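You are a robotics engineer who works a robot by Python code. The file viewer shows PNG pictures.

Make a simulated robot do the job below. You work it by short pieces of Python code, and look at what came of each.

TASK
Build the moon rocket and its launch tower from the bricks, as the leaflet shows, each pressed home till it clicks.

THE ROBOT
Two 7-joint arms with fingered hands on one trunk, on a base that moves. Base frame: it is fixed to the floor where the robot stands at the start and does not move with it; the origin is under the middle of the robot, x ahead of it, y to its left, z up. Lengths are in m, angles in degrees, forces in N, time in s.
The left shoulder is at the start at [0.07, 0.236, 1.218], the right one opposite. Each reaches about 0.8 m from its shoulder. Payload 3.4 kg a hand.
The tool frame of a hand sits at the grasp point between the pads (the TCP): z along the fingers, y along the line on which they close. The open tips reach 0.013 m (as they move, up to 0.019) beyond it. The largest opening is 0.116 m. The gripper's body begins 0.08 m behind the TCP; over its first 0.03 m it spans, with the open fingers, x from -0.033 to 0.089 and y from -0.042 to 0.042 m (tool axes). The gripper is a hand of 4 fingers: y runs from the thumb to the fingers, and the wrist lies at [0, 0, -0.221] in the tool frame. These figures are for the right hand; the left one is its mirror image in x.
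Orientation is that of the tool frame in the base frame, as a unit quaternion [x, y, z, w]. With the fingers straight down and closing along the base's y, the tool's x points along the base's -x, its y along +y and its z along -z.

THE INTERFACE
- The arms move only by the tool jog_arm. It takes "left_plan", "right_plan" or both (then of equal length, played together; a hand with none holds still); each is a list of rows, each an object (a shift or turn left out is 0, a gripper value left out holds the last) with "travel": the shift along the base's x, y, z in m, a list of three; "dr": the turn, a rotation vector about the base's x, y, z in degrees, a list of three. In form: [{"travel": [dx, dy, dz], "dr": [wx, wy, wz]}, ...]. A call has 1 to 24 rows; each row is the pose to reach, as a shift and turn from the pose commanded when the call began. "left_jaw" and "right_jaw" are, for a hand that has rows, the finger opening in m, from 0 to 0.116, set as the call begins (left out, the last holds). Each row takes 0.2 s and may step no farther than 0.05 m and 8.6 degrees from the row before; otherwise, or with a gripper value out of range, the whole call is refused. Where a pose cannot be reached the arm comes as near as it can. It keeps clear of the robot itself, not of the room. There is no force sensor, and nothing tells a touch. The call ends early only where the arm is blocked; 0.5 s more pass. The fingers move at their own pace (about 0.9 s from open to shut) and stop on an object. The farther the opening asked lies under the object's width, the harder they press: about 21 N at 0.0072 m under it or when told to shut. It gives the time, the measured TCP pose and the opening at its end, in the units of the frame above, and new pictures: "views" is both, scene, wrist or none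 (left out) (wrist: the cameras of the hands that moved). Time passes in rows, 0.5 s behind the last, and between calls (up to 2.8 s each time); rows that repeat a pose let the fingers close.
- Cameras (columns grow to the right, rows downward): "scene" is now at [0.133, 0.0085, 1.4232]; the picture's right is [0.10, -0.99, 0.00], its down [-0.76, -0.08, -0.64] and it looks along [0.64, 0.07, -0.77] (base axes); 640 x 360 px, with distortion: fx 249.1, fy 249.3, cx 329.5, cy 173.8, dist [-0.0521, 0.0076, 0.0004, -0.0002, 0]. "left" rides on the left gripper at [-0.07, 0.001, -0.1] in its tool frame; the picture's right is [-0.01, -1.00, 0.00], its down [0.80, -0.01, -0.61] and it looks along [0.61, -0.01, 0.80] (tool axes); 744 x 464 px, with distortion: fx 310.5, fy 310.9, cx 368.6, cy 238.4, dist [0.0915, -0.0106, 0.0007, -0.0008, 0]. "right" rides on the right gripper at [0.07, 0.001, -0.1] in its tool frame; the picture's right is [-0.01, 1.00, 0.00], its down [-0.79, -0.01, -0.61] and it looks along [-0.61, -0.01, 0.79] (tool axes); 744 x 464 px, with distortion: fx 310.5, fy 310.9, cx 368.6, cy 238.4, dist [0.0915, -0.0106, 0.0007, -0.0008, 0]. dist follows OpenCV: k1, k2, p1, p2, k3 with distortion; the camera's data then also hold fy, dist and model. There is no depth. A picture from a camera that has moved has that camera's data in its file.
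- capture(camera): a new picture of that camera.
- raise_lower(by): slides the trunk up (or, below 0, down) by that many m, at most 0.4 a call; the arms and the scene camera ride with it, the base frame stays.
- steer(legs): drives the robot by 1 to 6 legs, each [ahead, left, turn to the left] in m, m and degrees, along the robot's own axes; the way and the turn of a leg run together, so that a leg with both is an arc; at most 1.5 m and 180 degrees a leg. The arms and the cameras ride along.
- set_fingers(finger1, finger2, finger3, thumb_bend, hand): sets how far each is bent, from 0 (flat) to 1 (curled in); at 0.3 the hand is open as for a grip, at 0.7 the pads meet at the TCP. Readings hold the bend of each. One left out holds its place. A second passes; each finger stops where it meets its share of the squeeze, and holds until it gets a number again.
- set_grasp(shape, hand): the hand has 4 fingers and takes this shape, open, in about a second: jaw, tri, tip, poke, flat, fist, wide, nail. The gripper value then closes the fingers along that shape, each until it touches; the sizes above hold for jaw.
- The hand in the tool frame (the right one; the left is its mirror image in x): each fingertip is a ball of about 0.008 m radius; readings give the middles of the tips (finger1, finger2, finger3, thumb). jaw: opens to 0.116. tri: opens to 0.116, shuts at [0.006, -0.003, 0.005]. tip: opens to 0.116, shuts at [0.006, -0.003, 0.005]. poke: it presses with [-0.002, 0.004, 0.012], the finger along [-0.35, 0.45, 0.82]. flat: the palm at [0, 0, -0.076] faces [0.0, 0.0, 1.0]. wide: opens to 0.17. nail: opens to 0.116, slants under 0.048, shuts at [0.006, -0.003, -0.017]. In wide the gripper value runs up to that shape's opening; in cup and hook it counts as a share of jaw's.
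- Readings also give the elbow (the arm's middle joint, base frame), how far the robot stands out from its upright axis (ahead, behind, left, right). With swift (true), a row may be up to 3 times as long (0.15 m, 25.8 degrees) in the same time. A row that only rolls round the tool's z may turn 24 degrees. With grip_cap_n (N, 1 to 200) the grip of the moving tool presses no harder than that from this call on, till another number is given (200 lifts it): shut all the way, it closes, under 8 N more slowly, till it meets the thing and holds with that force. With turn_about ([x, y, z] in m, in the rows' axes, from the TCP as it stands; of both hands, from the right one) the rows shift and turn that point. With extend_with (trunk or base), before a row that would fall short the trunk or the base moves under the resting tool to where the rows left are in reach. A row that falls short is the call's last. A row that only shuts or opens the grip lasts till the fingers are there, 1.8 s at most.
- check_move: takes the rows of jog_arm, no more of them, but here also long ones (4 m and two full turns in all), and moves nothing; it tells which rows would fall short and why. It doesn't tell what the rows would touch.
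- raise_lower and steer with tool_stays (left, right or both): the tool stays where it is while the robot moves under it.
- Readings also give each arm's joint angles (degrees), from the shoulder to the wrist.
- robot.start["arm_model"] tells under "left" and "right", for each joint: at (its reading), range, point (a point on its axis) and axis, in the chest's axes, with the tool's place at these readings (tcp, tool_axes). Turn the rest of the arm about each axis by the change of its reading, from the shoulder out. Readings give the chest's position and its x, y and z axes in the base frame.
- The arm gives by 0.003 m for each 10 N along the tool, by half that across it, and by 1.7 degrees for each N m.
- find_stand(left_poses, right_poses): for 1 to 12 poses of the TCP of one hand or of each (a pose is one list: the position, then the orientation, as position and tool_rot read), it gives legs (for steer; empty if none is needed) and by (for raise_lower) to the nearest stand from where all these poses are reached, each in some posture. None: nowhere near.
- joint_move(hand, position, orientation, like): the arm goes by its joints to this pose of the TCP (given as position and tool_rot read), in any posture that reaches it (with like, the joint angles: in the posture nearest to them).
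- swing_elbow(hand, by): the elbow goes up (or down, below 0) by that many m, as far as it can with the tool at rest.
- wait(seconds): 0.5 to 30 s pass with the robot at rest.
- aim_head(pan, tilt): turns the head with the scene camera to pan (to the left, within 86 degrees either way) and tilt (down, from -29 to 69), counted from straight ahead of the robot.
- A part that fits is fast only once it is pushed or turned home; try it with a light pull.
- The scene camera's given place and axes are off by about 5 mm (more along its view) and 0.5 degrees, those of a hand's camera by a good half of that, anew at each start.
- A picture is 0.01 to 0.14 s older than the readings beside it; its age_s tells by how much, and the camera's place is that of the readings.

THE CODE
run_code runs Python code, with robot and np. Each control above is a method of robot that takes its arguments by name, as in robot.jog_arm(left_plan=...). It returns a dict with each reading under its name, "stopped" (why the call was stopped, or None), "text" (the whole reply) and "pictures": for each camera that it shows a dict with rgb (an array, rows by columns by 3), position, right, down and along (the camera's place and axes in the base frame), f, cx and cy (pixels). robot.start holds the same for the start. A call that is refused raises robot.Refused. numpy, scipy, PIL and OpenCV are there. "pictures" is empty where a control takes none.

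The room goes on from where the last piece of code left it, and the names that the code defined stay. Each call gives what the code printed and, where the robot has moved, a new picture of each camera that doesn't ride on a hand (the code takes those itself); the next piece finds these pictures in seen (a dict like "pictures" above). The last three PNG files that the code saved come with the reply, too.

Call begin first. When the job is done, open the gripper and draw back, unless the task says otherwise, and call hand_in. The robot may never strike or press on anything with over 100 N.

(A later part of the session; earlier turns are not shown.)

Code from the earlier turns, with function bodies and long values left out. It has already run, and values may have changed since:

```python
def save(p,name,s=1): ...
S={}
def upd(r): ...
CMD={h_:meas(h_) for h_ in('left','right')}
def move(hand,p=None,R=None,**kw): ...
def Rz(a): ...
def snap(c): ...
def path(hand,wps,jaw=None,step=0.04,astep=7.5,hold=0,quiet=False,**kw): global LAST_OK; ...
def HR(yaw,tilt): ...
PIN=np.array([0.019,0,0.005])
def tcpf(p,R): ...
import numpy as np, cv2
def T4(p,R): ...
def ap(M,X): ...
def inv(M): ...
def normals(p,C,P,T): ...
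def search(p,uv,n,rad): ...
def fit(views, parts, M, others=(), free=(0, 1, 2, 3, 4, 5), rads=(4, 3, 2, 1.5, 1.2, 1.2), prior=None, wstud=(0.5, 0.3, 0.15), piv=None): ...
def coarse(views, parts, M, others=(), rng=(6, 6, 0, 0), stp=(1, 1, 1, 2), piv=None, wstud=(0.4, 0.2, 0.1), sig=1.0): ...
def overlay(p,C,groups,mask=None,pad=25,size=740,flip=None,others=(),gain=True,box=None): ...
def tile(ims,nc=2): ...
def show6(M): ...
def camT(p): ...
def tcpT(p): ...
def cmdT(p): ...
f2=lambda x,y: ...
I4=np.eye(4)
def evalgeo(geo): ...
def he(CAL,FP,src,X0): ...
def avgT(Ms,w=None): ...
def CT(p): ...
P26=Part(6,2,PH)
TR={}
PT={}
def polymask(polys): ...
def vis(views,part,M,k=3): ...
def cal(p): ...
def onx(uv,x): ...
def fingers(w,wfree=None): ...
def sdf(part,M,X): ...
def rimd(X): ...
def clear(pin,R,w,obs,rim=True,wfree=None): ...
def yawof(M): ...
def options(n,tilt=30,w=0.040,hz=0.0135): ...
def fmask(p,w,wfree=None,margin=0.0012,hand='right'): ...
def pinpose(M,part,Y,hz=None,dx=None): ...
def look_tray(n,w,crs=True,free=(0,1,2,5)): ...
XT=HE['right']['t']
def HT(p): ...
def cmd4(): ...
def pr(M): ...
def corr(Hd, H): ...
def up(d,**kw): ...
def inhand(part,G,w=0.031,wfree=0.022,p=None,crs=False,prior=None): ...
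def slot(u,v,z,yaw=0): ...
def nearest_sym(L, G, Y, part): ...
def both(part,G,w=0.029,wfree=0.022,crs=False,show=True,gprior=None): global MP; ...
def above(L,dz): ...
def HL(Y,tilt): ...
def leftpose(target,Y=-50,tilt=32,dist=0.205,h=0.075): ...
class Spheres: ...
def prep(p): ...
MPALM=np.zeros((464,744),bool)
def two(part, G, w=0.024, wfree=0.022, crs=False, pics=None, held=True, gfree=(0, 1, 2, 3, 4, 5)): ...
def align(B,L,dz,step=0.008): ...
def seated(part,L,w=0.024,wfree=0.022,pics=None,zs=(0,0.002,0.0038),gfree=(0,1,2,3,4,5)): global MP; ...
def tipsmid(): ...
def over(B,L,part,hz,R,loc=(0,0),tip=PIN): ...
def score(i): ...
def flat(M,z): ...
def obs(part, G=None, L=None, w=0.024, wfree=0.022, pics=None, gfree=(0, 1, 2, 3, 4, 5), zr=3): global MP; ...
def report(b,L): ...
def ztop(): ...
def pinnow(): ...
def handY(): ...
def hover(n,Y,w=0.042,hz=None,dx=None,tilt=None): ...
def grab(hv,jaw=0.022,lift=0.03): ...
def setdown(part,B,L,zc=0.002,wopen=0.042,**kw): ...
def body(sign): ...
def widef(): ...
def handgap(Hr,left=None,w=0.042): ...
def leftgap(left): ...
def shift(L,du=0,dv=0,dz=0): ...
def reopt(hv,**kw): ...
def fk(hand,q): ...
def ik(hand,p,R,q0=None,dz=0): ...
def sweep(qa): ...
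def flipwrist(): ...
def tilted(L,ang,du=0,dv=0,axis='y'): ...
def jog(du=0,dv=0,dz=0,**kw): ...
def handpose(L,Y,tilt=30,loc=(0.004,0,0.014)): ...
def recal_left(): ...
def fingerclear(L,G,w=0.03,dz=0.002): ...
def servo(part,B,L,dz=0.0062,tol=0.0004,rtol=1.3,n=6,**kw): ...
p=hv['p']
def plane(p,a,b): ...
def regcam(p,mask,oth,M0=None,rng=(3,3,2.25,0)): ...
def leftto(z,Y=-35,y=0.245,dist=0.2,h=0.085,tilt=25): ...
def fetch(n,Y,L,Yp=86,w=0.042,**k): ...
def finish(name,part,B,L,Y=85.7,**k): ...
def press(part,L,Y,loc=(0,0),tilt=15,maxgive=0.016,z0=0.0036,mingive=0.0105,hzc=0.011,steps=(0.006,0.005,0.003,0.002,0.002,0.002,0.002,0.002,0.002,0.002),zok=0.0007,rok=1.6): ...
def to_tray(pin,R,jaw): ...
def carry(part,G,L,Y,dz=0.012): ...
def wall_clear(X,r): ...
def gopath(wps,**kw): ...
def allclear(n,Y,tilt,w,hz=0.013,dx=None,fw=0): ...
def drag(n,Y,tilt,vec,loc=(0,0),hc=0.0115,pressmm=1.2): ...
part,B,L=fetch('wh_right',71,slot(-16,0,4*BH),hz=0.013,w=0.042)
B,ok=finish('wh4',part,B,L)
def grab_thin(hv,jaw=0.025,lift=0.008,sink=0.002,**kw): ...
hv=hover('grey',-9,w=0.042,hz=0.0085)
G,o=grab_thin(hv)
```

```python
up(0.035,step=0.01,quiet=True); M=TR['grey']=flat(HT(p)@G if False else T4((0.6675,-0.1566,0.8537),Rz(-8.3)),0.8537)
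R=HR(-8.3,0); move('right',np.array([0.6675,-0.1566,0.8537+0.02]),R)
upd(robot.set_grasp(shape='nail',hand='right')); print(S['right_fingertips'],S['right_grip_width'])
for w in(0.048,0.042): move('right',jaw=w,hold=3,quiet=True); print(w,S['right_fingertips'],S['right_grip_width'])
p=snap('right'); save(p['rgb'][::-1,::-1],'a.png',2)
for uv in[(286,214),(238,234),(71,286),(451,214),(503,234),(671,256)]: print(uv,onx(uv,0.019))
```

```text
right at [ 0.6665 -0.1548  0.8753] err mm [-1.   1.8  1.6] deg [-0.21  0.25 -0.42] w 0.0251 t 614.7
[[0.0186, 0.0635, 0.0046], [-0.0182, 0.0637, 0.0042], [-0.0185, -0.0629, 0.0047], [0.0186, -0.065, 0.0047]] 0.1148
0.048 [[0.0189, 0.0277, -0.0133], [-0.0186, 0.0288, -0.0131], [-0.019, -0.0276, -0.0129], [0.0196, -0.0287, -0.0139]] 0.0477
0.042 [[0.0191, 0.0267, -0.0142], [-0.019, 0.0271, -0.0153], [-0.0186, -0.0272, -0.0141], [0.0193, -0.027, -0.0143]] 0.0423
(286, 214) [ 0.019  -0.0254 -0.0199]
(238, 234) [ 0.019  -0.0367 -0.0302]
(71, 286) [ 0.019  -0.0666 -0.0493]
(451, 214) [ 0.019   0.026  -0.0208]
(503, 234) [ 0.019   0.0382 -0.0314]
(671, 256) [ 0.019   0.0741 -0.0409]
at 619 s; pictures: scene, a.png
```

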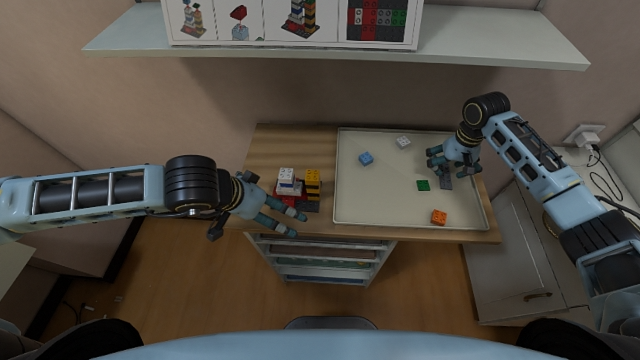

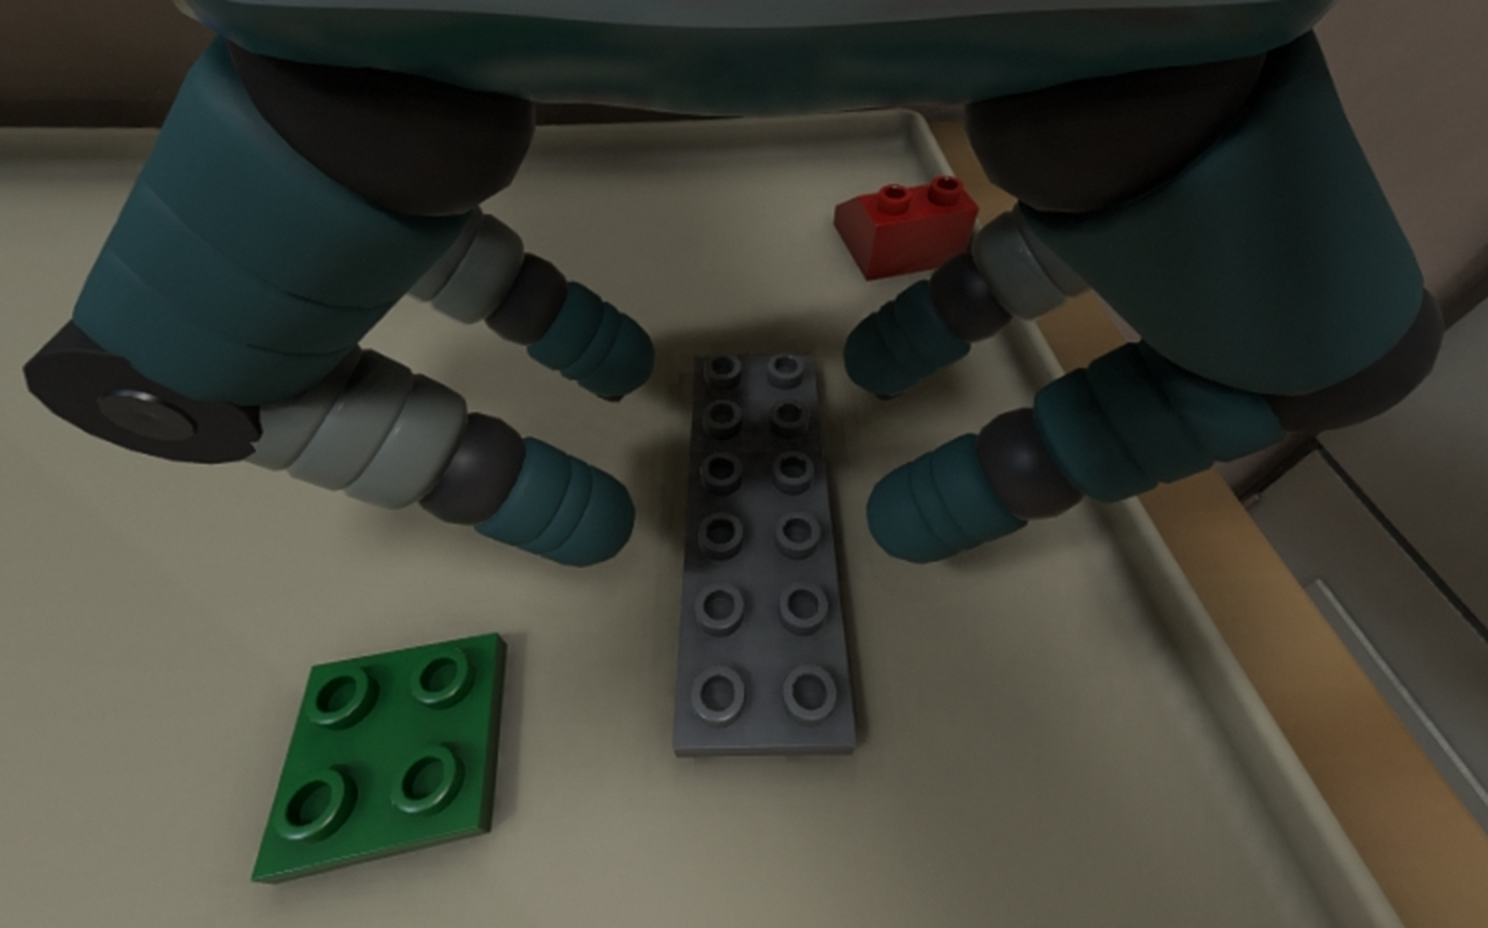

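```python
_fingers=fingers; MODE='nail'
def fingers(w,wfree=None):
    if MODE!='nail': return _fingers(w,wfree)
    out=[]
    for x,ww in((0.019,w),(-0.019,w if wfree is None else wfree)):
        y=np.interp(ww,[0,0.032,0.042,0.048],[0.007,0.024,0.027,0.028]); z=np.interp(ww,[0,0.032,0.042,0.048],[-0.017,-0.018,-0.0145,-0.013])
        ch=[(y,z,0.008),(y+0.012,z-0.0115,0.0085),(0.07,-0.044,0.0115),(0.030,-0.076,0.014)]
        for sg in(1,-1):
            for a,b in zip(ch[:-1],ch[1:]):
                for t in np.linspace(0,1,7):
                    q=np.array(a)*(1-t)+np.array(b)*t; out.append((x,sg*q[0],q[1],q[2]))
    return np.array(out)
NP=np.array([0,0,-0.0145]); n='grey'
for k,hz in enumerate([0.02,0.014,0.014,0.014]):
    p,C,m,M=look_tray(n,0.042); TR[n]=M; print('  tips mid in plate',ap(inv(M)@HT(p),NP[None])[0]*1e3)
    R=HR(yawof(M),0); pt=ap(M,np.array([[0,0,hz]]))[0]; a,b=corr(T4(pt-R.apply(NP),R),HT(p)); e=a-CMD['right'][0]
    if k>1 and np.linalg.norm(e)<0.001: break
    move('right',CMD['right'][0]+e*(1 if k<2 else 0.7),b,step=0.008,quiet=True,hold=1)
for i in range(3):
    up(-0.002,hold=1); p,C,m,M=look_tray(n,0.042); print('  tips mid in plate',ap(inv(M)@HT(p),NP[None])[0]*1e3,S['right_fingertips'])
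save(overlay(p,C,[[(P26,M)]],m,pad=45,flip=True),'b.png')
```

```text
grey p(mm) [ 667.86 -156.79  854.49] rpy [ 0.    0.   -8.32] moved [ 0.4 -0.2  0.8] rms 0.22 inl 0.74
  tips mid in plate [-1.1573  1.5674 35.8126]
grey p(mm) [ 668.43 -155.53  854.59] rpy [ 0.    0.   -8.28] moved [0.6 1.3 0.1] rms 0.25 inl 0.68
  tips mid in plate [-0.9342 -0.7388 19.7064]
grey p(mm) [ 668.19 -155.99  853.47] rpy [ 0.    0.   -8.28] moved [-0.2 -0.5 -1.1] rms 0.25 inl 0.68
  tips mid in plate [ 0.4063  0.7902 14.7601]
grey p(mm) [ 667.55 -156.2   853.78] rpy [ 0.    0.   -8.27] moved [-0.6 -0.2  0.3] rms 0.23 inl 0.71
  tips mid in plate [ 0.3703  0.5916 14.0526]
right at [ 0.667  -0.1554  0.851 ] err mm [-2.1  2.8  1.4] deg [-0.06  0.16 -0.67] w 0.0423 t 622.3
grey p(mm) [ 668.05 -156.22  853.86] rpy [ 0.    0.   -8.25] moved [ 0.5 -0.   0.1] rms 0.25 inl 0.68
  tips mid in plate [-0.6023  0.161  12.2482] [[0.0191, 0.0267, -0.0142], [-0.019, 0.0271, -0.0153], [-0.0186, -0.0272, -0.0141], [0.0193, -0.027, -0.0143]]
right at [ 0.6682 -0.1571  0.8494] err mm [-0.9  1.1  1.8] deg [-0.06  0.27 -0.67] w 0.0423 t 622.9
grey p(mm) [ 667.83 -156.44  854.2 ] rpy [ 0.    0.   -8.22] moved [ 0.3 -0.2  0.4] rms 0.24 inl 0.7
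  tips mid in plate [-0.5001 -0.0977 10.1156] [[0.0191, 0.0267, -0.0142], [-0.019, 0.0271, -0.0153], [-0.0186, -0.0272, -0.0141], [0.0193, -0.027, -0.0143]]
right at [ 0.666  -0.1567  0.8479] err mm [-3.1  1.5  2.3] deg [-0.06  0.16 -0.67] w 0.042 t 623.6
grey p(mm) [ 666.72 -156.3   853.97] rpy [ 0.    0.   -8.28] moved [-0.8 -0.1  0.2] rms 0.24 inl 0.7
  tips mid in plate [-0.4086 -0.266   9.2466] [[0.0191, 0.0267, -0.0142], [-0.019, 0.0271, -0.0153], [-0.0186, -0.0272, -0.0141], [0.0193, -0.027, -0.0143]]
at 624 s; pictures: scene, b.png
```

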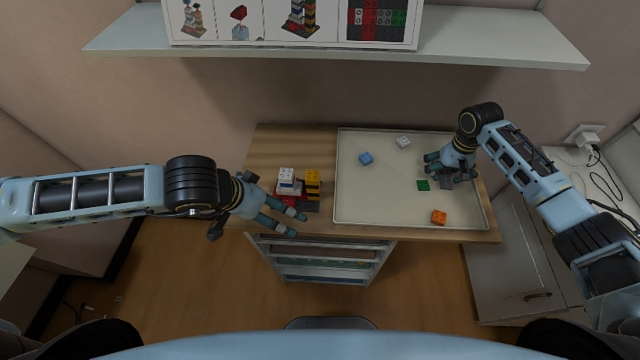

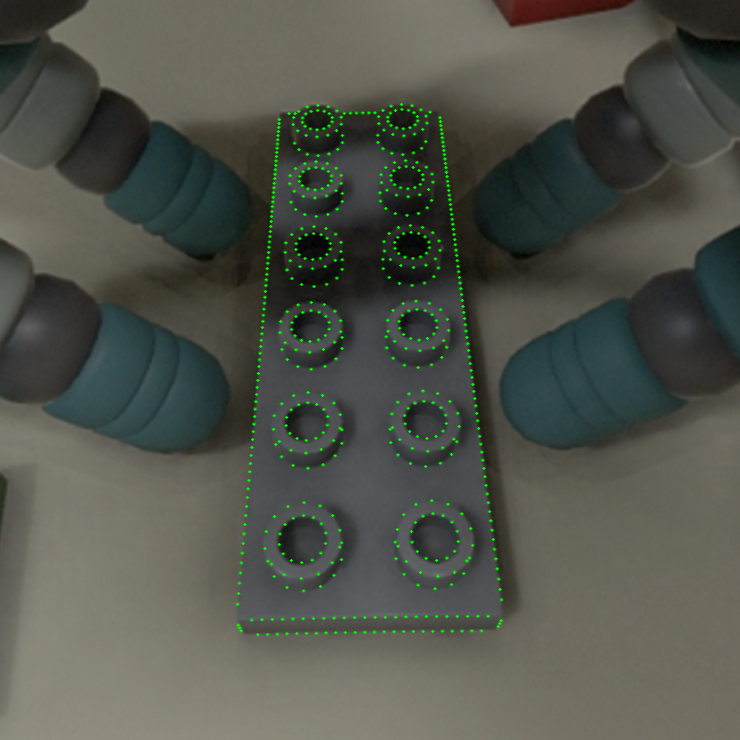

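```python
up(-0.0015,hold=1); G=inv(HT(p))@M
move('right',jaw=0.0,hold=6,grip_cap_n=5); print(S['right_fingertips'])
def inhand2(part,G,w,rng=(3,3,4,3)):
    p=snap('right'); sp=Spheres(fingers(w)); v=[(p,XT,MPALM)]
    G=coarse(v,[(part,I4)],G,[(sp,I4)],rng=rng,stp=(0.75,0.75,0.75,1.5))
    G2,inf=fit(v,[(part,I4)],G,[(sp,I4)],rads=(4,3,2,1.5,1.2,1.2),piv=(0,0,part.h*0.7))
    print('in tool',show6(G2),'| world',show6(HT(p)@G2),'inl',round(inf['inl'],2))
    return G2,overlay(p,XT,[[(part,G2)]],MPALM,pad=45,flip=True,others=[(sp,I4)])
G,o1=inhand2(P26,G,0.028)
up(0.016,step=0.004,hold=1); print(S['right_fingertips'])
G,o2=inhand2(P26,G,0.028); save(tile([o1,o2]),'b.png')
```

```text
right at [ 0.6664 -0.1565  0.8475] err mm [-2.7  1.7  3.4] deg [-0.18  0.17 -0.33] w 0.0412 t 624.5
right at [ 0.6676 -0.1549  0.8477] err mm [-1.5  3.3  3.6] deg [-0.19  0.05 -0.1 ] w 0.0267 t 626.3
[[0.019, 0.0205, -0.0188], [-0.0186, 0.0199, -0.0185], [-0.0186, -0.0199, -0.0189], [0.0191, -0.0199, -0.018]]
in tool p(mm) [-0.37  0.41 -7.04] rpy [ 179.94    0.49 -179.48] | world p(mm) [ 668.25 -154.74  853.91] rpy [-0.11 -0.27 -8.49] inl 0.68
right at [ 0.6665 -0.1578  0.8616] err mm [-2.6  0.4  1.5] deg [-0.06  0.27 -0.1 ] w 0.0001 t 627.9
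[[0.0191, 0.0081, -0.0168], [-0.0187, 0.008, -0.0178], [-0.0183, -0.008, -0.0169], [0.02, -0.0073, -0.0169]]
in tool p(mm) [ 1.41  0.52 -0.62] rpy [ 178.75    1.63 -179.22] | world p(mm) [ 665.81 -156.77  862.81] rpy [-1.32 -1.21 -8.79] inl 0.68
at 628 s; pictures: scene, b.png
```

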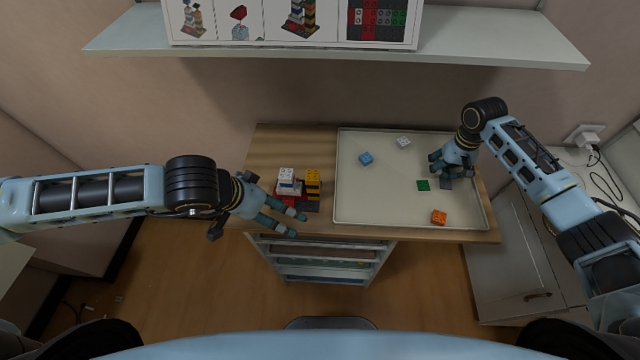

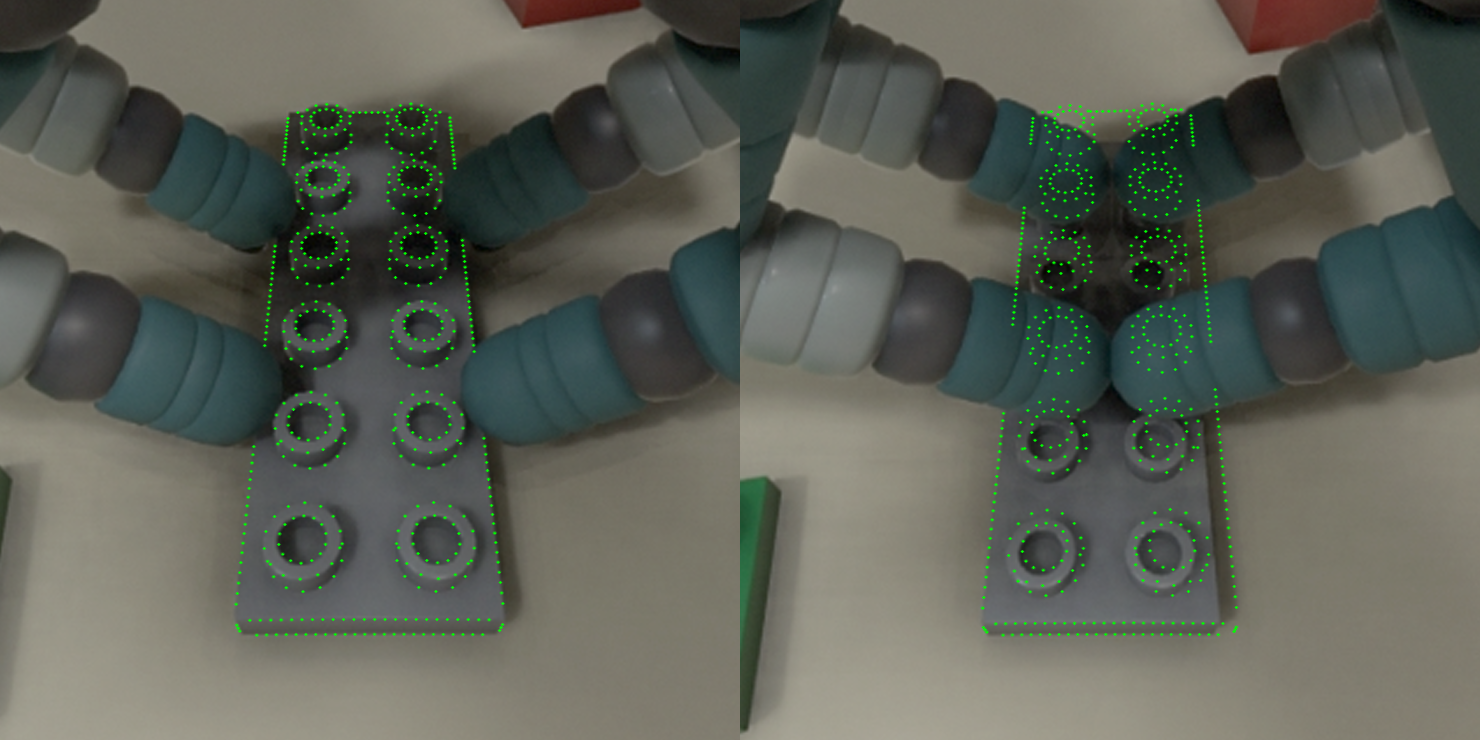

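```python
up(0.025,step=0.01,quiet=True)
upd(robot.set_grasp(shape='jaw',hand='right')); MODE='jaw'
move('right',jaw=0.040,hold=4,grip_cap_n=200); print(S['right_fingertips'])
JP=np.array([0,0,0.005]); n='grey'
def lookw(n,w,rng=(6,6,1,4)):
    p=snap('right'); C=CT(p); m=fmask(p,w); v=[(p,C,m)]; it=[(PT[n],I4)]
    M=coarse(v,it,TR[n],rng=rng,stp=(0.75,0.75,1,2)); M,inf=fit(v,it,M,free=(0,1,2,5),rads=(3,2,1.5,1.2,1.2)); TR[n]=M
    return p,C,m,M,inf
def centre(n,w,tip,Rf,hzs,loc=(0,0)):
    for k,hz in enumerate(hzs):
        p,C,m,M,inf=lookw(n,w); print('  tip in part',np.round(ap(inv(M)@HT(p),tip[None])[0]*1e3,1),show6(M),round(inf['inl'],2))
        R=Rf(M); pt=ap(M,np.array([[loc[0],loc[1],hz]]))[0]; a,b=corr(T4(pt-R.apply(tip),R),HT(p)); e=a-CMD['right'][0]
        same=k>0 and hzs[k-1]==hz
        if same and np.linalg.norm(e)<0.001: break
        move('right',CMD['right'][0]+e*(0.7 if same else 1),b,step=0.008,quiet=True,hold=1)
def touchdown(n,w,tip,steps=3,dz=0.002):
    for i in range(steps):
        up(-dz,hold=1,quiet=True); p,C,m,M,inf=lookw(n,w,(2,2,1,0)); print('  tip in part',np.round(ap(inv(M)@HT(p),tip[None])[0]*1e3,1),'give',np.round((np.array(S['right_position'])-CMD['right'][0])*1e3,1))
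    return inv(HT(p))@M
centre(n,0.04,JP,lambda M:HR(yawof(M),0),[0.018,0.012,0.012,0.012]); G=touchdown(n,0.04,JP); print(S['right_fingertips'])
```

```text
right at [ 0.6671 -0.1576  0.8874] err mm [-2.   0.6  2.3] deg [-0.17  0.28 -0.22] w 0.0399 t 632.4
[[0.019, 0.0292, 0.0053], [-0.0182, 0.0282, 0.0052], [-0.0191, -0.0269, 0.005], [0.0191, -0.0276, 0.0036]]
  tip in part [-0.8 -1.6 29. ] p(mm) [ 668.02 -156.16  854.24] rpy [ 0.    0.   -8.56] 0.74
  tip in part [-0.   0.4 18.1] p(mm) [ 667.53 -155.24  853.43] rpy [ 0.    0.   -8.66] 0.72
  tip in part [ 1.1  0.1 12.1] p(mm) [ 667.6  -155.83  854.32] rpy [ 0.    0.   -8.49] 0.73
  tip in part [ 0.9 -0.1 11.9] p(mm) [ 667.63 -155.86  854.46] rpy [ 0.    0.   -8.52] 0.72
  tip in part [ 1.2 -0.4  9.7] give [-0.2  0.8  1.6]
  tip in part [ 1.2 -0.4  9.2] give [-0.2  0.9  3.2]
  tip in part [ 1.2 -0.2  9. ] give [-0.8  1.3  5. ]
[[0.0188, 0.0271, 0.0035], [-0.0182, 0.0282, 0.0052], [-0.0185, -0.0279, 0.0039], [0.0191, -0.0276, 0.0036]]
at 637 s; pictures: scene
```

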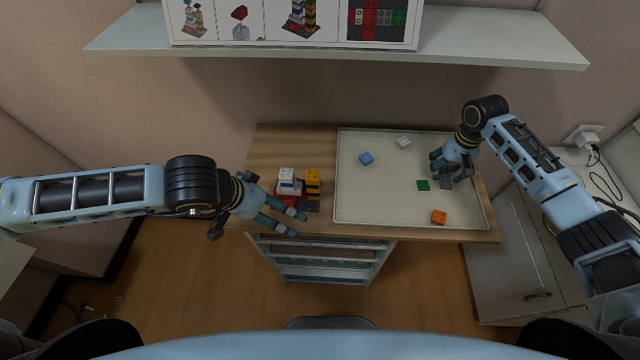

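```python
up(0.002,hold=1)
move('right',jaw=0.027,hold=6,grip_cap_n=3); print(S['right_fingertips'])
G,o1=inhand2(P26,G,0.029)
up(0.008,step=0.004,hold=1); print(S['right_fingertips'])
G,o2=inhand2(P26,G,0.029,rng=(3,3,7,3)); save(tile([o1,o2]),'b.png')
```

```text
right at [ 0.6682 -0.1559  0.8675] err mm [-1.1  1.2  3.5] deg [-0.11 -0.04 -0.03] w 0.0395 t 637.8
right at [ 0.6682 -0.1563  0.8669] err mm [-1.1  0.8  2.9] deg [-0.11 -0.04 -0.03] w 0.029 t 639.3
[[0.0189, 0.0219, 0.0041], [-0.0192, 0.0218, 0.0037], [-0.0191, -0.021, 0.0037], [0.0194, -0.0209, 0.0043]]
in tool p(mm) [ 0.85  0.84 14.02] rpy [ 179.71    0.16 -179.8 ] | world p(mm) [ 667.81 -155.12  853.19] rpy [-0.36 -0.27 -8.7 ] inl 0.73
right at [ 0.6671 -0.1566  0.8736] err mm [-2.2  0.5  1.6] deg [ 0.01 -0.05 -0.03] w 0.0266 t 640.3
[[0.0189, 0.0216, 0.0038], [-0.0194, 0.0216, 0.0036], [-0.0194, -0.0215, 0.0058], [0.0189, -0.0209, 0.0048]]
in tool p(mm) [ 0.76  1.08 20.47] rpy [ 179.63    0.24 -179.71] | world p(mm) [ 667.37 -155.47  853.59] rpy [-0.32 -0.37 -8.85] inl 0.7
at 640 s; pictures: scene, b.png
```

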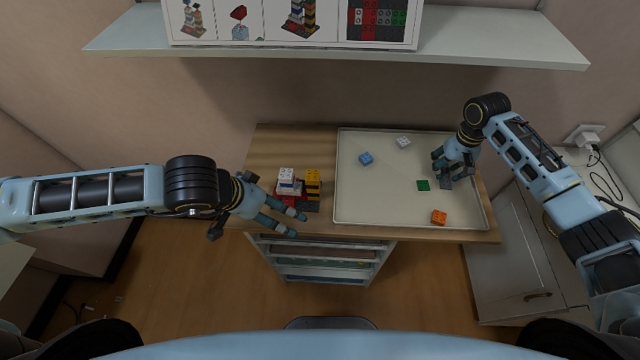

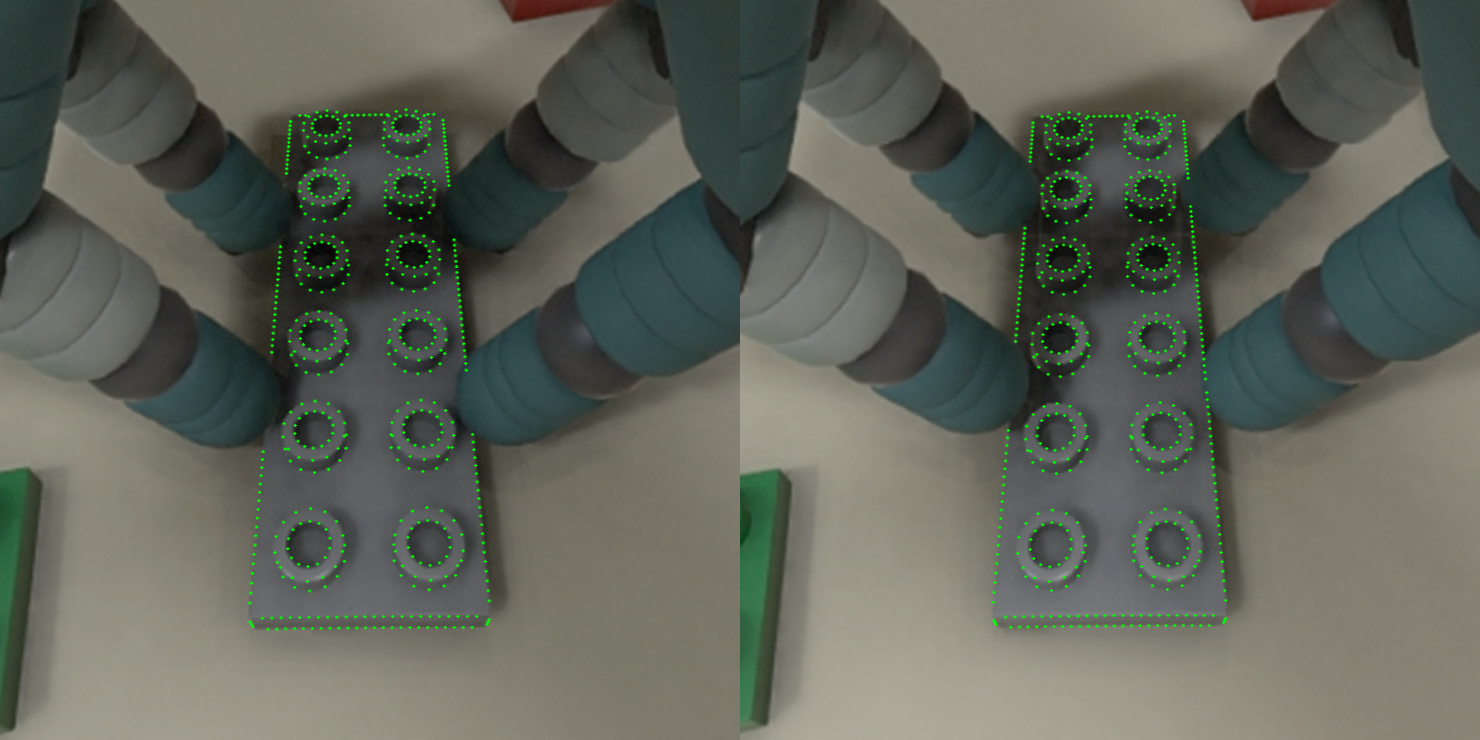

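```python
import inspect
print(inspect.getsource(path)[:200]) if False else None
up(0.03,step=0.01)
p0=snap('right')
upd(robot.set_grasp(shape='nail',hand='right')); MODE='nail'
out=[]
for w in (0.048,0.042,0.036,0.032,0.027,0.02):
    move('right',jaw=w,hold=4,quiet=True,grip_cap_n=200); print(w,S['right_grip_width'],S['right_fingertips'],S['right_bend'])
    if w in(0.042,0.032): out.append(snap('right'))
move('right',jaw=0.042,hold=4,quiet=True)
save(p0,'a.png'); save(out[0],'b.png',1.5); save(out[1],'c.png',1.5)
```

```text
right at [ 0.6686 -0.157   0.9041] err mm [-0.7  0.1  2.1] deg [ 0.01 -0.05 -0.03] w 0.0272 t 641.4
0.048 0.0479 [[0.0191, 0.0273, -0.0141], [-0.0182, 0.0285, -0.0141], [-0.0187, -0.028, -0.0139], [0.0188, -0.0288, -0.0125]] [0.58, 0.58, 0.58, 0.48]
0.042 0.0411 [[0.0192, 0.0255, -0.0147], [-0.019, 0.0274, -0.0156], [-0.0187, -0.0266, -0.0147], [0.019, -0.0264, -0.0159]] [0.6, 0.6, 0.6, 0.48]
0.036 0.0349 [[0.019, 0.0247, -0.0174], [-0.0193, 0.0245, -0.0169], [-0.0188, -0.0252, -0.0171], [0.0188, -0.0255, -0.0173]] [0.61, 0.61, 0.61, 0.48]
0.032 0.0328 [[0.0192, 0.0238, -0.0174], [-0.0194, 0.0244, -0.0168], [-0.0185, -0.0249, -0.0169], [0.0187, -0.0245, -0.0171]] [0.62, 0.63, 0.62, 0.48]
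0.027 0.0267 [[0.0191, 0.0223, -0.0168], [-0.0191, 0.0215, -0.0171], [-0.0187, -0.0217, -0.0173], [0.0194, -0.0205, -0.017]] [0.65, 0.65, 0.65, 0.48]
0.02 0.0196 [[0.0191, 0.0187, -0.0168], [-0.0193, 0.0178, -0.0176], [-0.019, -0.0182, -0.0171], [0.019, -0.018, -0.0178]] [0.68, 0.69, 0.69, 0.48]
at 653 s; pictures: scene, a.png, b.png, c.png
```

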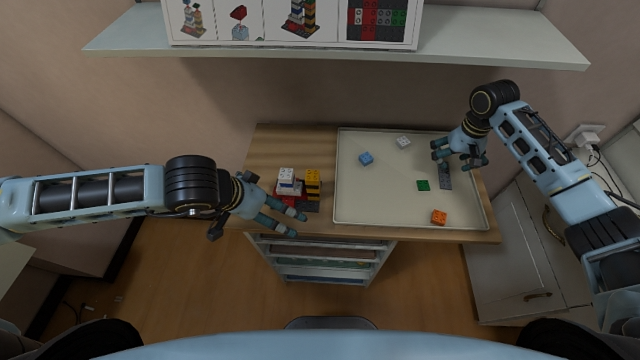

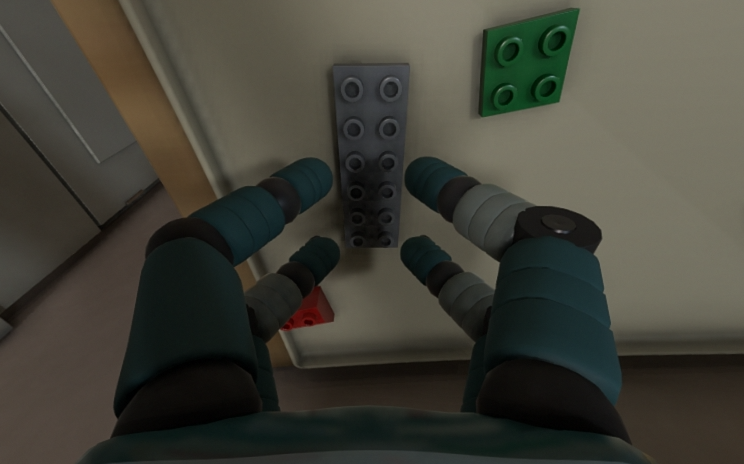

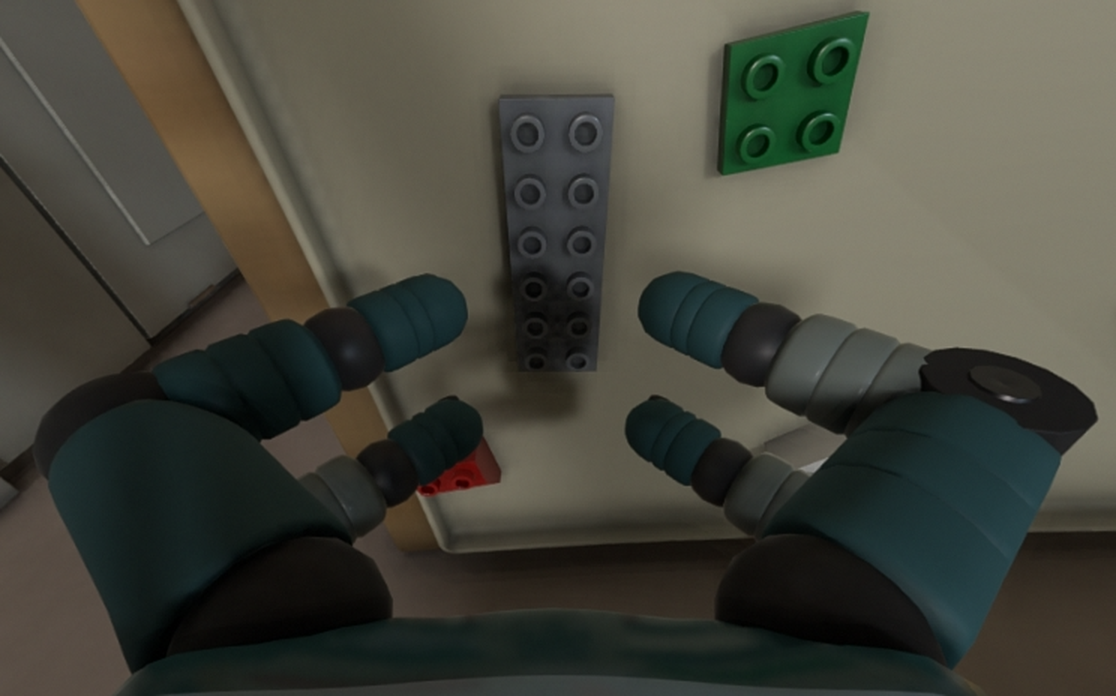

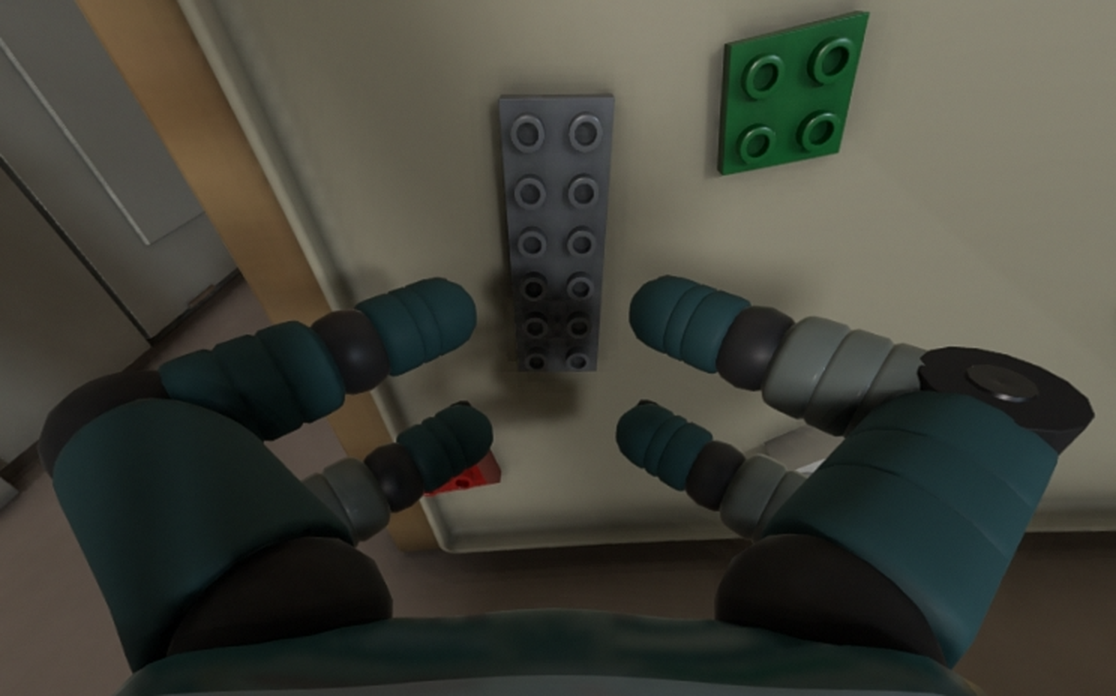

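```python
n='grey'; Rf=lambda M: HR(yawof(M),0)
move('right',jaw=0.042,hold=3,quiet=True)
centre(n,0.042,NP,Rf,[0.03,0.018,0.018,0.018,0.013,0.013])
g0=np.array(S['right_position'])-CMD['right'][0]; print('g0',g0*1e3)
G=touchdown(n,0.042,NP,steps=4,dz=0.002)
def tipsin(n,w):
    p,C,m,M,inf=lookw(n,w,(2,2,1,0)); print('w',S['right_grip_width'],'give',np.round((np.array(S['right_position'])-CMD['right'][0])*1e3,1),'inl',round(inf['inl'],2),show6(M)); print(np.round(ap(inv(M)@HT(p),np.array(S['right_fingertips']))*1e3,1).tolist()); return p,C,m,M
p,C,m,M=tipsin(n,0.042)
save(overlay(p,C,[[(PT[n],M)]],m,pad=45,flip=True),'a.png')
```

```text
tip in part [ 1.3 -1.6 64.4] p(mm) [ 667.58 -155.19  854.21] rpy [ 0.    0.   -8.73] 0.74
  tip in part [ 0.1 -0.2 30.5] p(mm) [ 667.85 -155.82  853.66] rpy [ 0.    0.   -8.71] 0.73
  tip in part [-0.3  0.4 18.3] p(mm) [ 667.74 -156.15  853.9 ] rpy [ 0.    0.   -8.79] 0.68
g0 [-0.1729 -0.887   1.9159]
  tip in part [-0.   0.4 16.6] give [ 0.1 -0.3  2.7]
  tip in part [-1.2  1.1 14.8] give [-1.6  1.2  3. ]
  tip in part [-0.9  1.2 11.5] give [-1.2  1.3  1.3]
  tip in part [-0.8  0.8 10. ] give [-0.6 -0.5  1.2]
w 0.0413 give [-0.6 -0.5  1.2] inl 0.7 p(mm) [ 668.22 -155.55  853.13] rpy [ 0.    0.   -8.77]
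[[-19.5, 28.1, 10.2], [18.6, 26.6, 11.7], [19.4, -25.8, 10.3], [-19.6, -26.7, 10.1]]
at 659 s; pictures: scene, a.png
```

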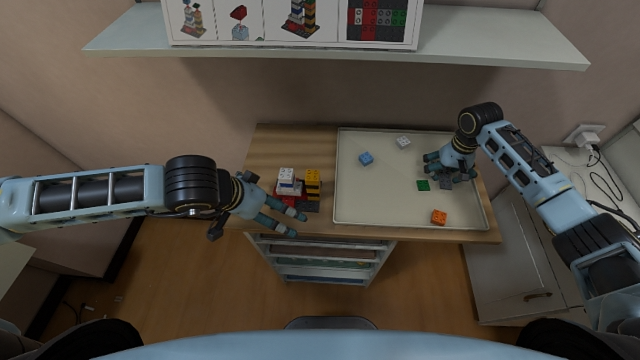

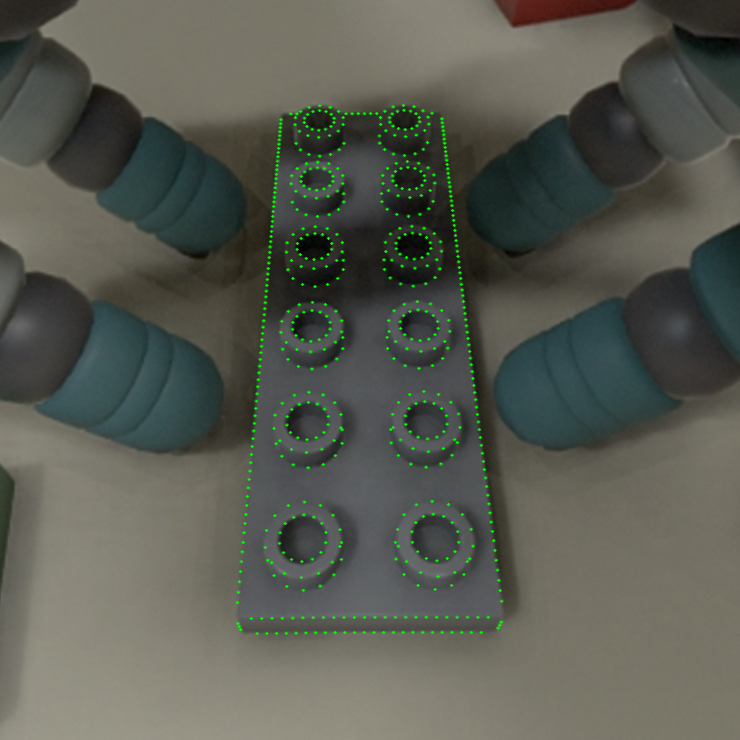

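```python
up(-0.003,hold=1,quiet=True); tipsin(n,0.042)
move('right',jaw=0.036,hold=3,quiet=True,grip_cap_n=5); tipsin(n,0.036)
up(-0.002,hold=1,quiet=True); tipsin(n,0.036)
up(-0.002,hold=1,quiet=True); p,C,m,M=tipsin(n,0.036)
print(S['right_fingertips'])
save(overlay(p,C,[[(PT[n],M)]],m,pad=45,flip=True),'a.png')
```

```text
w 0.0411 give [-1.2  2.9  3.4] inl 0.66 p(mm) [ 667.71 -155.07  853.19] rpy [ 0.    0.   -8.73]
[[-19.6, 28.7, 9.1], [18.5, 27.2, 10.6], [19.3, -25.2, 9.2], [-19.7, -26.1, 9.0]]
w 0.0356 give [-1.9  0.8  3.1] inl 0.68 p(mm) [ 667.33 -153.76  854.67] rpy [ 0.    0.   -7.94]
[[-19.7, 25.1, 10.0], [19.0, 25.7, 10.1], [17.3, -25.0, 9.8], [-19.4, -25.0, 9.8]]
w 0.0351 give [-1.9  0.6  4.8] inl 0.69 p(mm) [ 667.35 -153.74  854.51] rpy [ 0.    0.   -7.91]
[[-19.7, 24.9, 9.8], [19.0, 25.4, 9.9], [17.3, -25.2, 9.6], [-19.4, -25.2, 9.6]]
w 0.0345 give [-1.9  0.5  6.6] inl 0.68 p(mm) [ 667.73 -153.96  854.74] rpy [ 0.   0.  -7.9]
[[-19.7, 24.8, 9.6], [19.0, 25.4, 9.7], [17.3, -25.3, 9.4], [-19.5, -24.6, 9.7]]
[[0.0192, 0.0247, -0.0171], [-0.0195, 0.0257, -0.0172], [-0.0184, -0.025, -0.0168], [0.0184, -0.0247, -0.0171]]
at 662 s; pictures: scene, a.png
```

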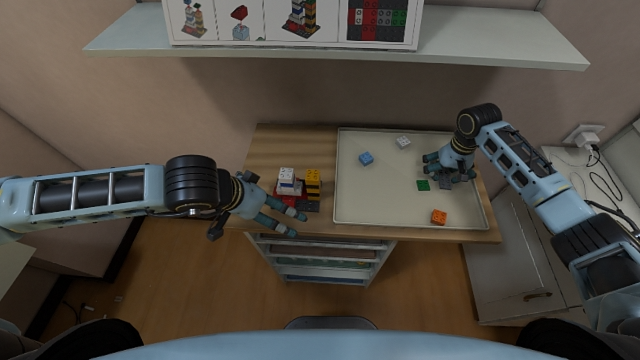

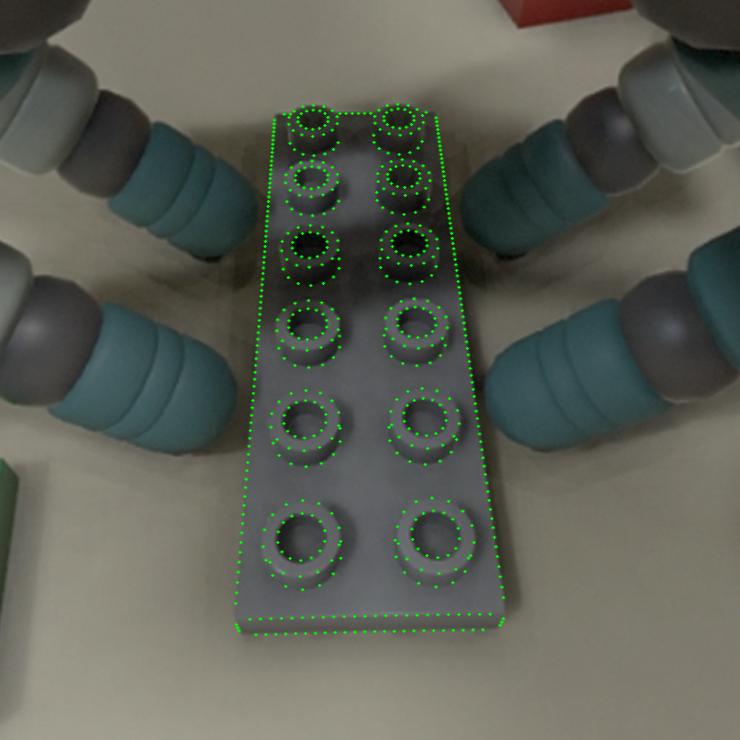

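```python
move('right',jaw=0.0,hold=6,quiet=True,grip_cap_n=5); p,C,m,M=tipsin(n,0.030)
print(S['right_fingertips'])
o1=overlay(p,C,[[(PT[n],M)]],m,pad=45,flip=True)
upd(robot.wait(seconds=1.0)); p,C,m,M=tipsin(n,0.030)
print(S['right_fingertips'])
save(tile([o1,overlay(p,C,[[(PT[n],M)]],m,pad=45,flip=True)]),'a.png')
```

```text
w 0.0268 give [-1.5  2.3  5.2] inl 0.66 p(mm) [ 667.55 -152.93  853.94] rpy [ 0.    0.   -8.61]
[[-18.9, 20.4, 9.6], [18.4, 20.4, 9.4], [18.5, -21.7, 9.3], [-19.3, -22.3, 9.8]]
[[0.0181, 0.0209, -0.0182], [-0.0192, 0.0209, -0.018], [-0.0192, -0.0212, -0.0178], [0.0186, -0.0218, -0.0184]]
w 0.0268 give [-1.5  2.3  5.2] inl 0.66 p(mm) [ 667.56 -152.93  853.93] rpy [ 0.   0.  -8.6]
[[-18.9, 20.3, 9.6], [18.4, 20.4, 9.4], [18.4, -21.7, 9.3], [-19.4, -22.4, 9.8]]
[[0.0181, 0.0209, -0.0182], [-0.0192, 0.0209, -0.018], [-0.0192, -0.0212, -0.0178], [0.0186, -0.0218, -0.0184]]
at 665 s; pictures: scene, a.png
```

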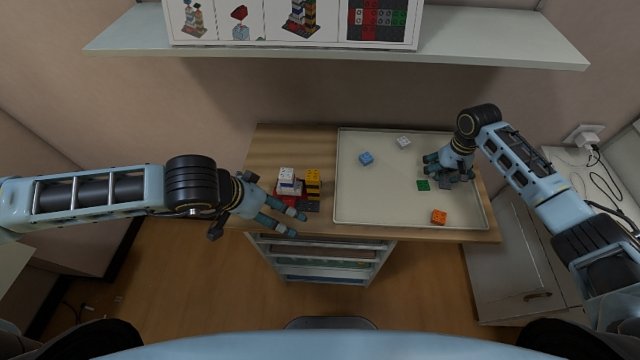

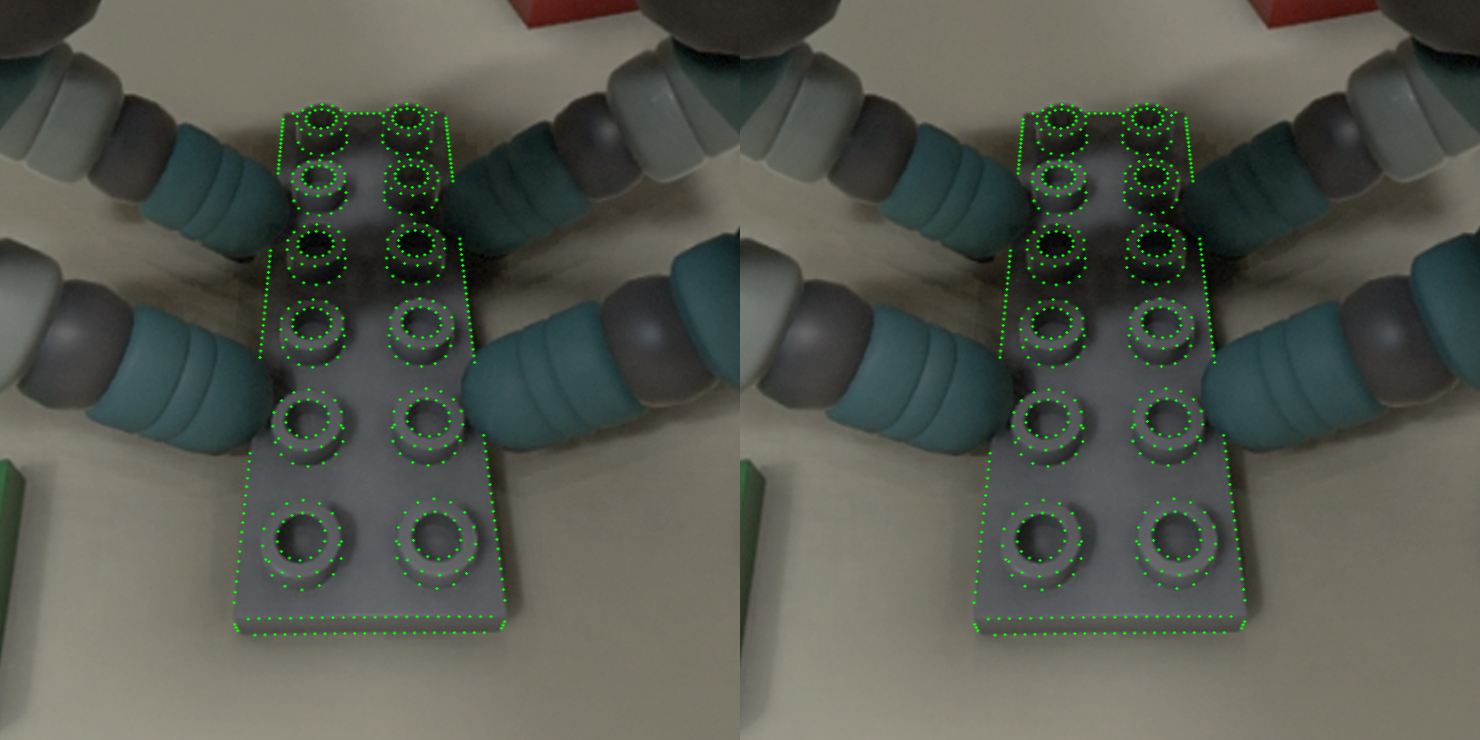

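```python
G0=inv(HT(p))@M
up(0.016,step=0.008,hold=1); print(S['right_grip_width'],S['right_fingertips'])
p=snap('right'); save(p,'a.png',1.5)
pp,m,G=inhand(P26,G0,w=0.027,wfree=0.027,crs=True); print(show6(G0),show6(G))
save(overlay(pp,XT,[[(P26,G)]],m,pad=45,flip=True),'b.png')
```

```text
right at [ 0.667  -0.1532  0.8589] err mm [-1.2  1.9  2.8] deg [-0.08 -0.01 -0.16] w 0.0102 t 665.7
0.0102 [[0.019, 0.0138, -0.0176], [-0.018, 0.0133, -0.0172], [-0.0189, -0.014, -0.0167], [0.0174, -0.0131, -0.0167]]
in hand: pinch in brick [-18.08   1.02  -7.66] world p(mm) [ 666.87 -153.75  861.74] rpy [-1.72 -1.3  -8.92] rms 0.29 inl 0.61 sd [0.08 0.08 0.23 0.89 0.3  0.13]
p(mm) [-0.76  0.54 -8.56] rpy [-179.94   -0.07 -179.94] p(mm) [ 1.11 -0.92 -3.1 ] rpy [ 178.31    1.31 -179.59]
at 666 s; pictures: scene, a.png, b.png
```

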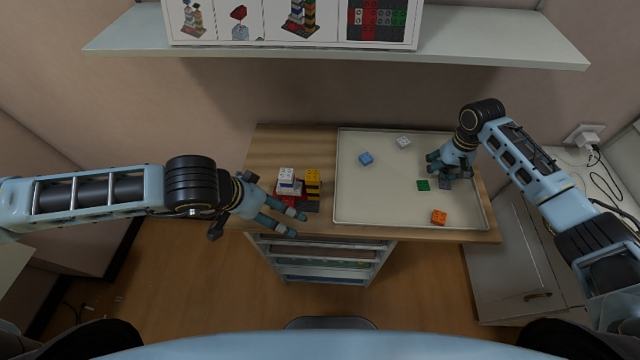

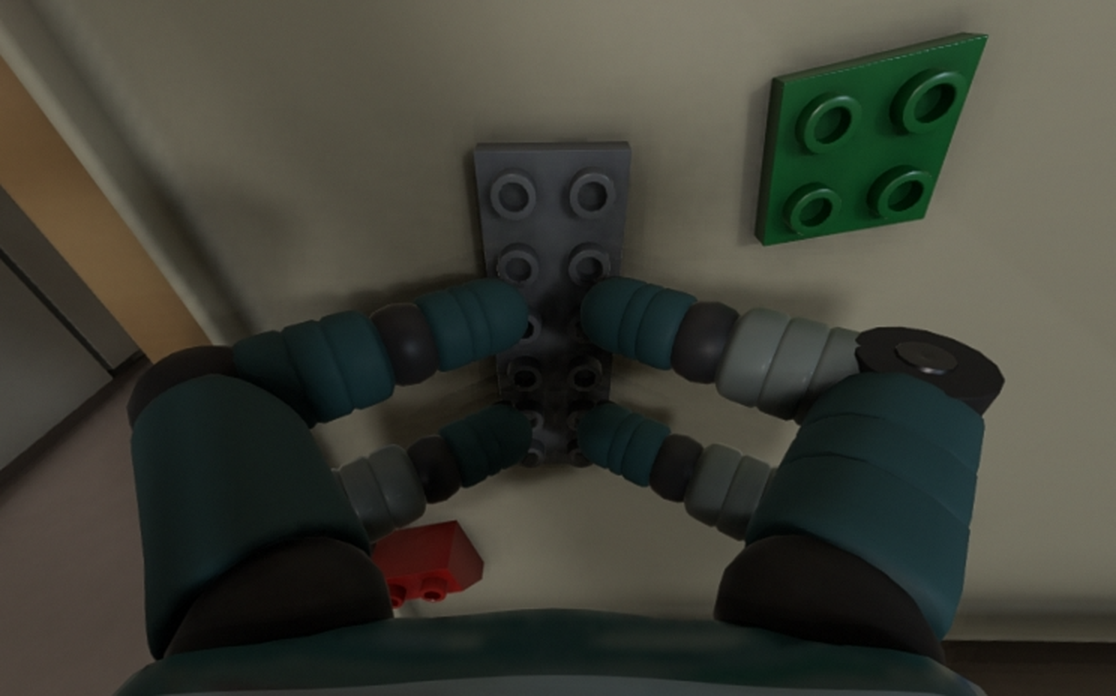

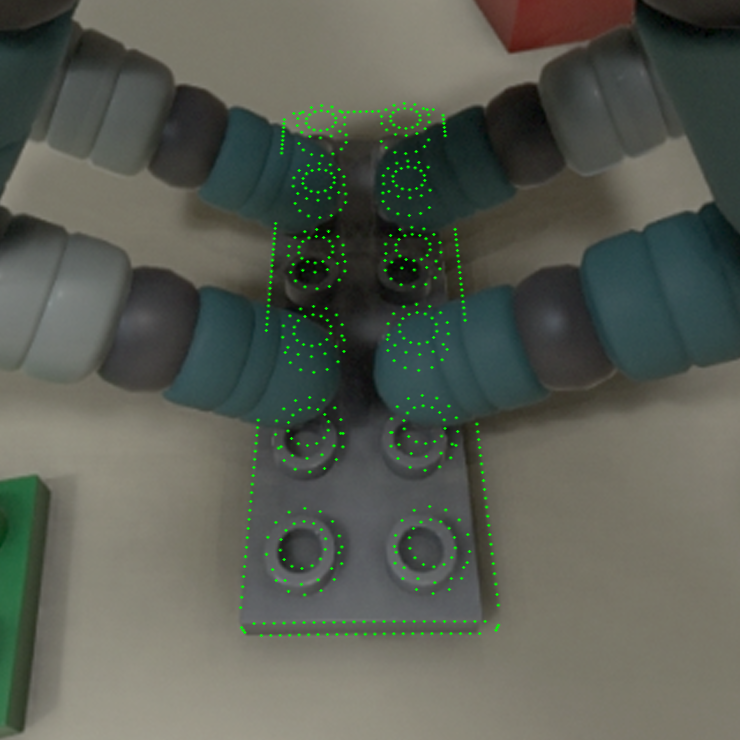

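```python
up(0.035,step=0.01,jaw=0.042,grip_cap_n=200)
upd(robot.set_grasp(shape='jaw',hand='right')); MODE='jaw'
move('right',jaw=0.042,hold=4,quiet=True)
```

```text
right at [ 0.6675 -0.1538  0.893 ] err mm [-0.7  1.3  1.9] deg [-0.2  -0.   -0.16] w 0.0415 t 667.2
at 671 s; pictures: scene
```

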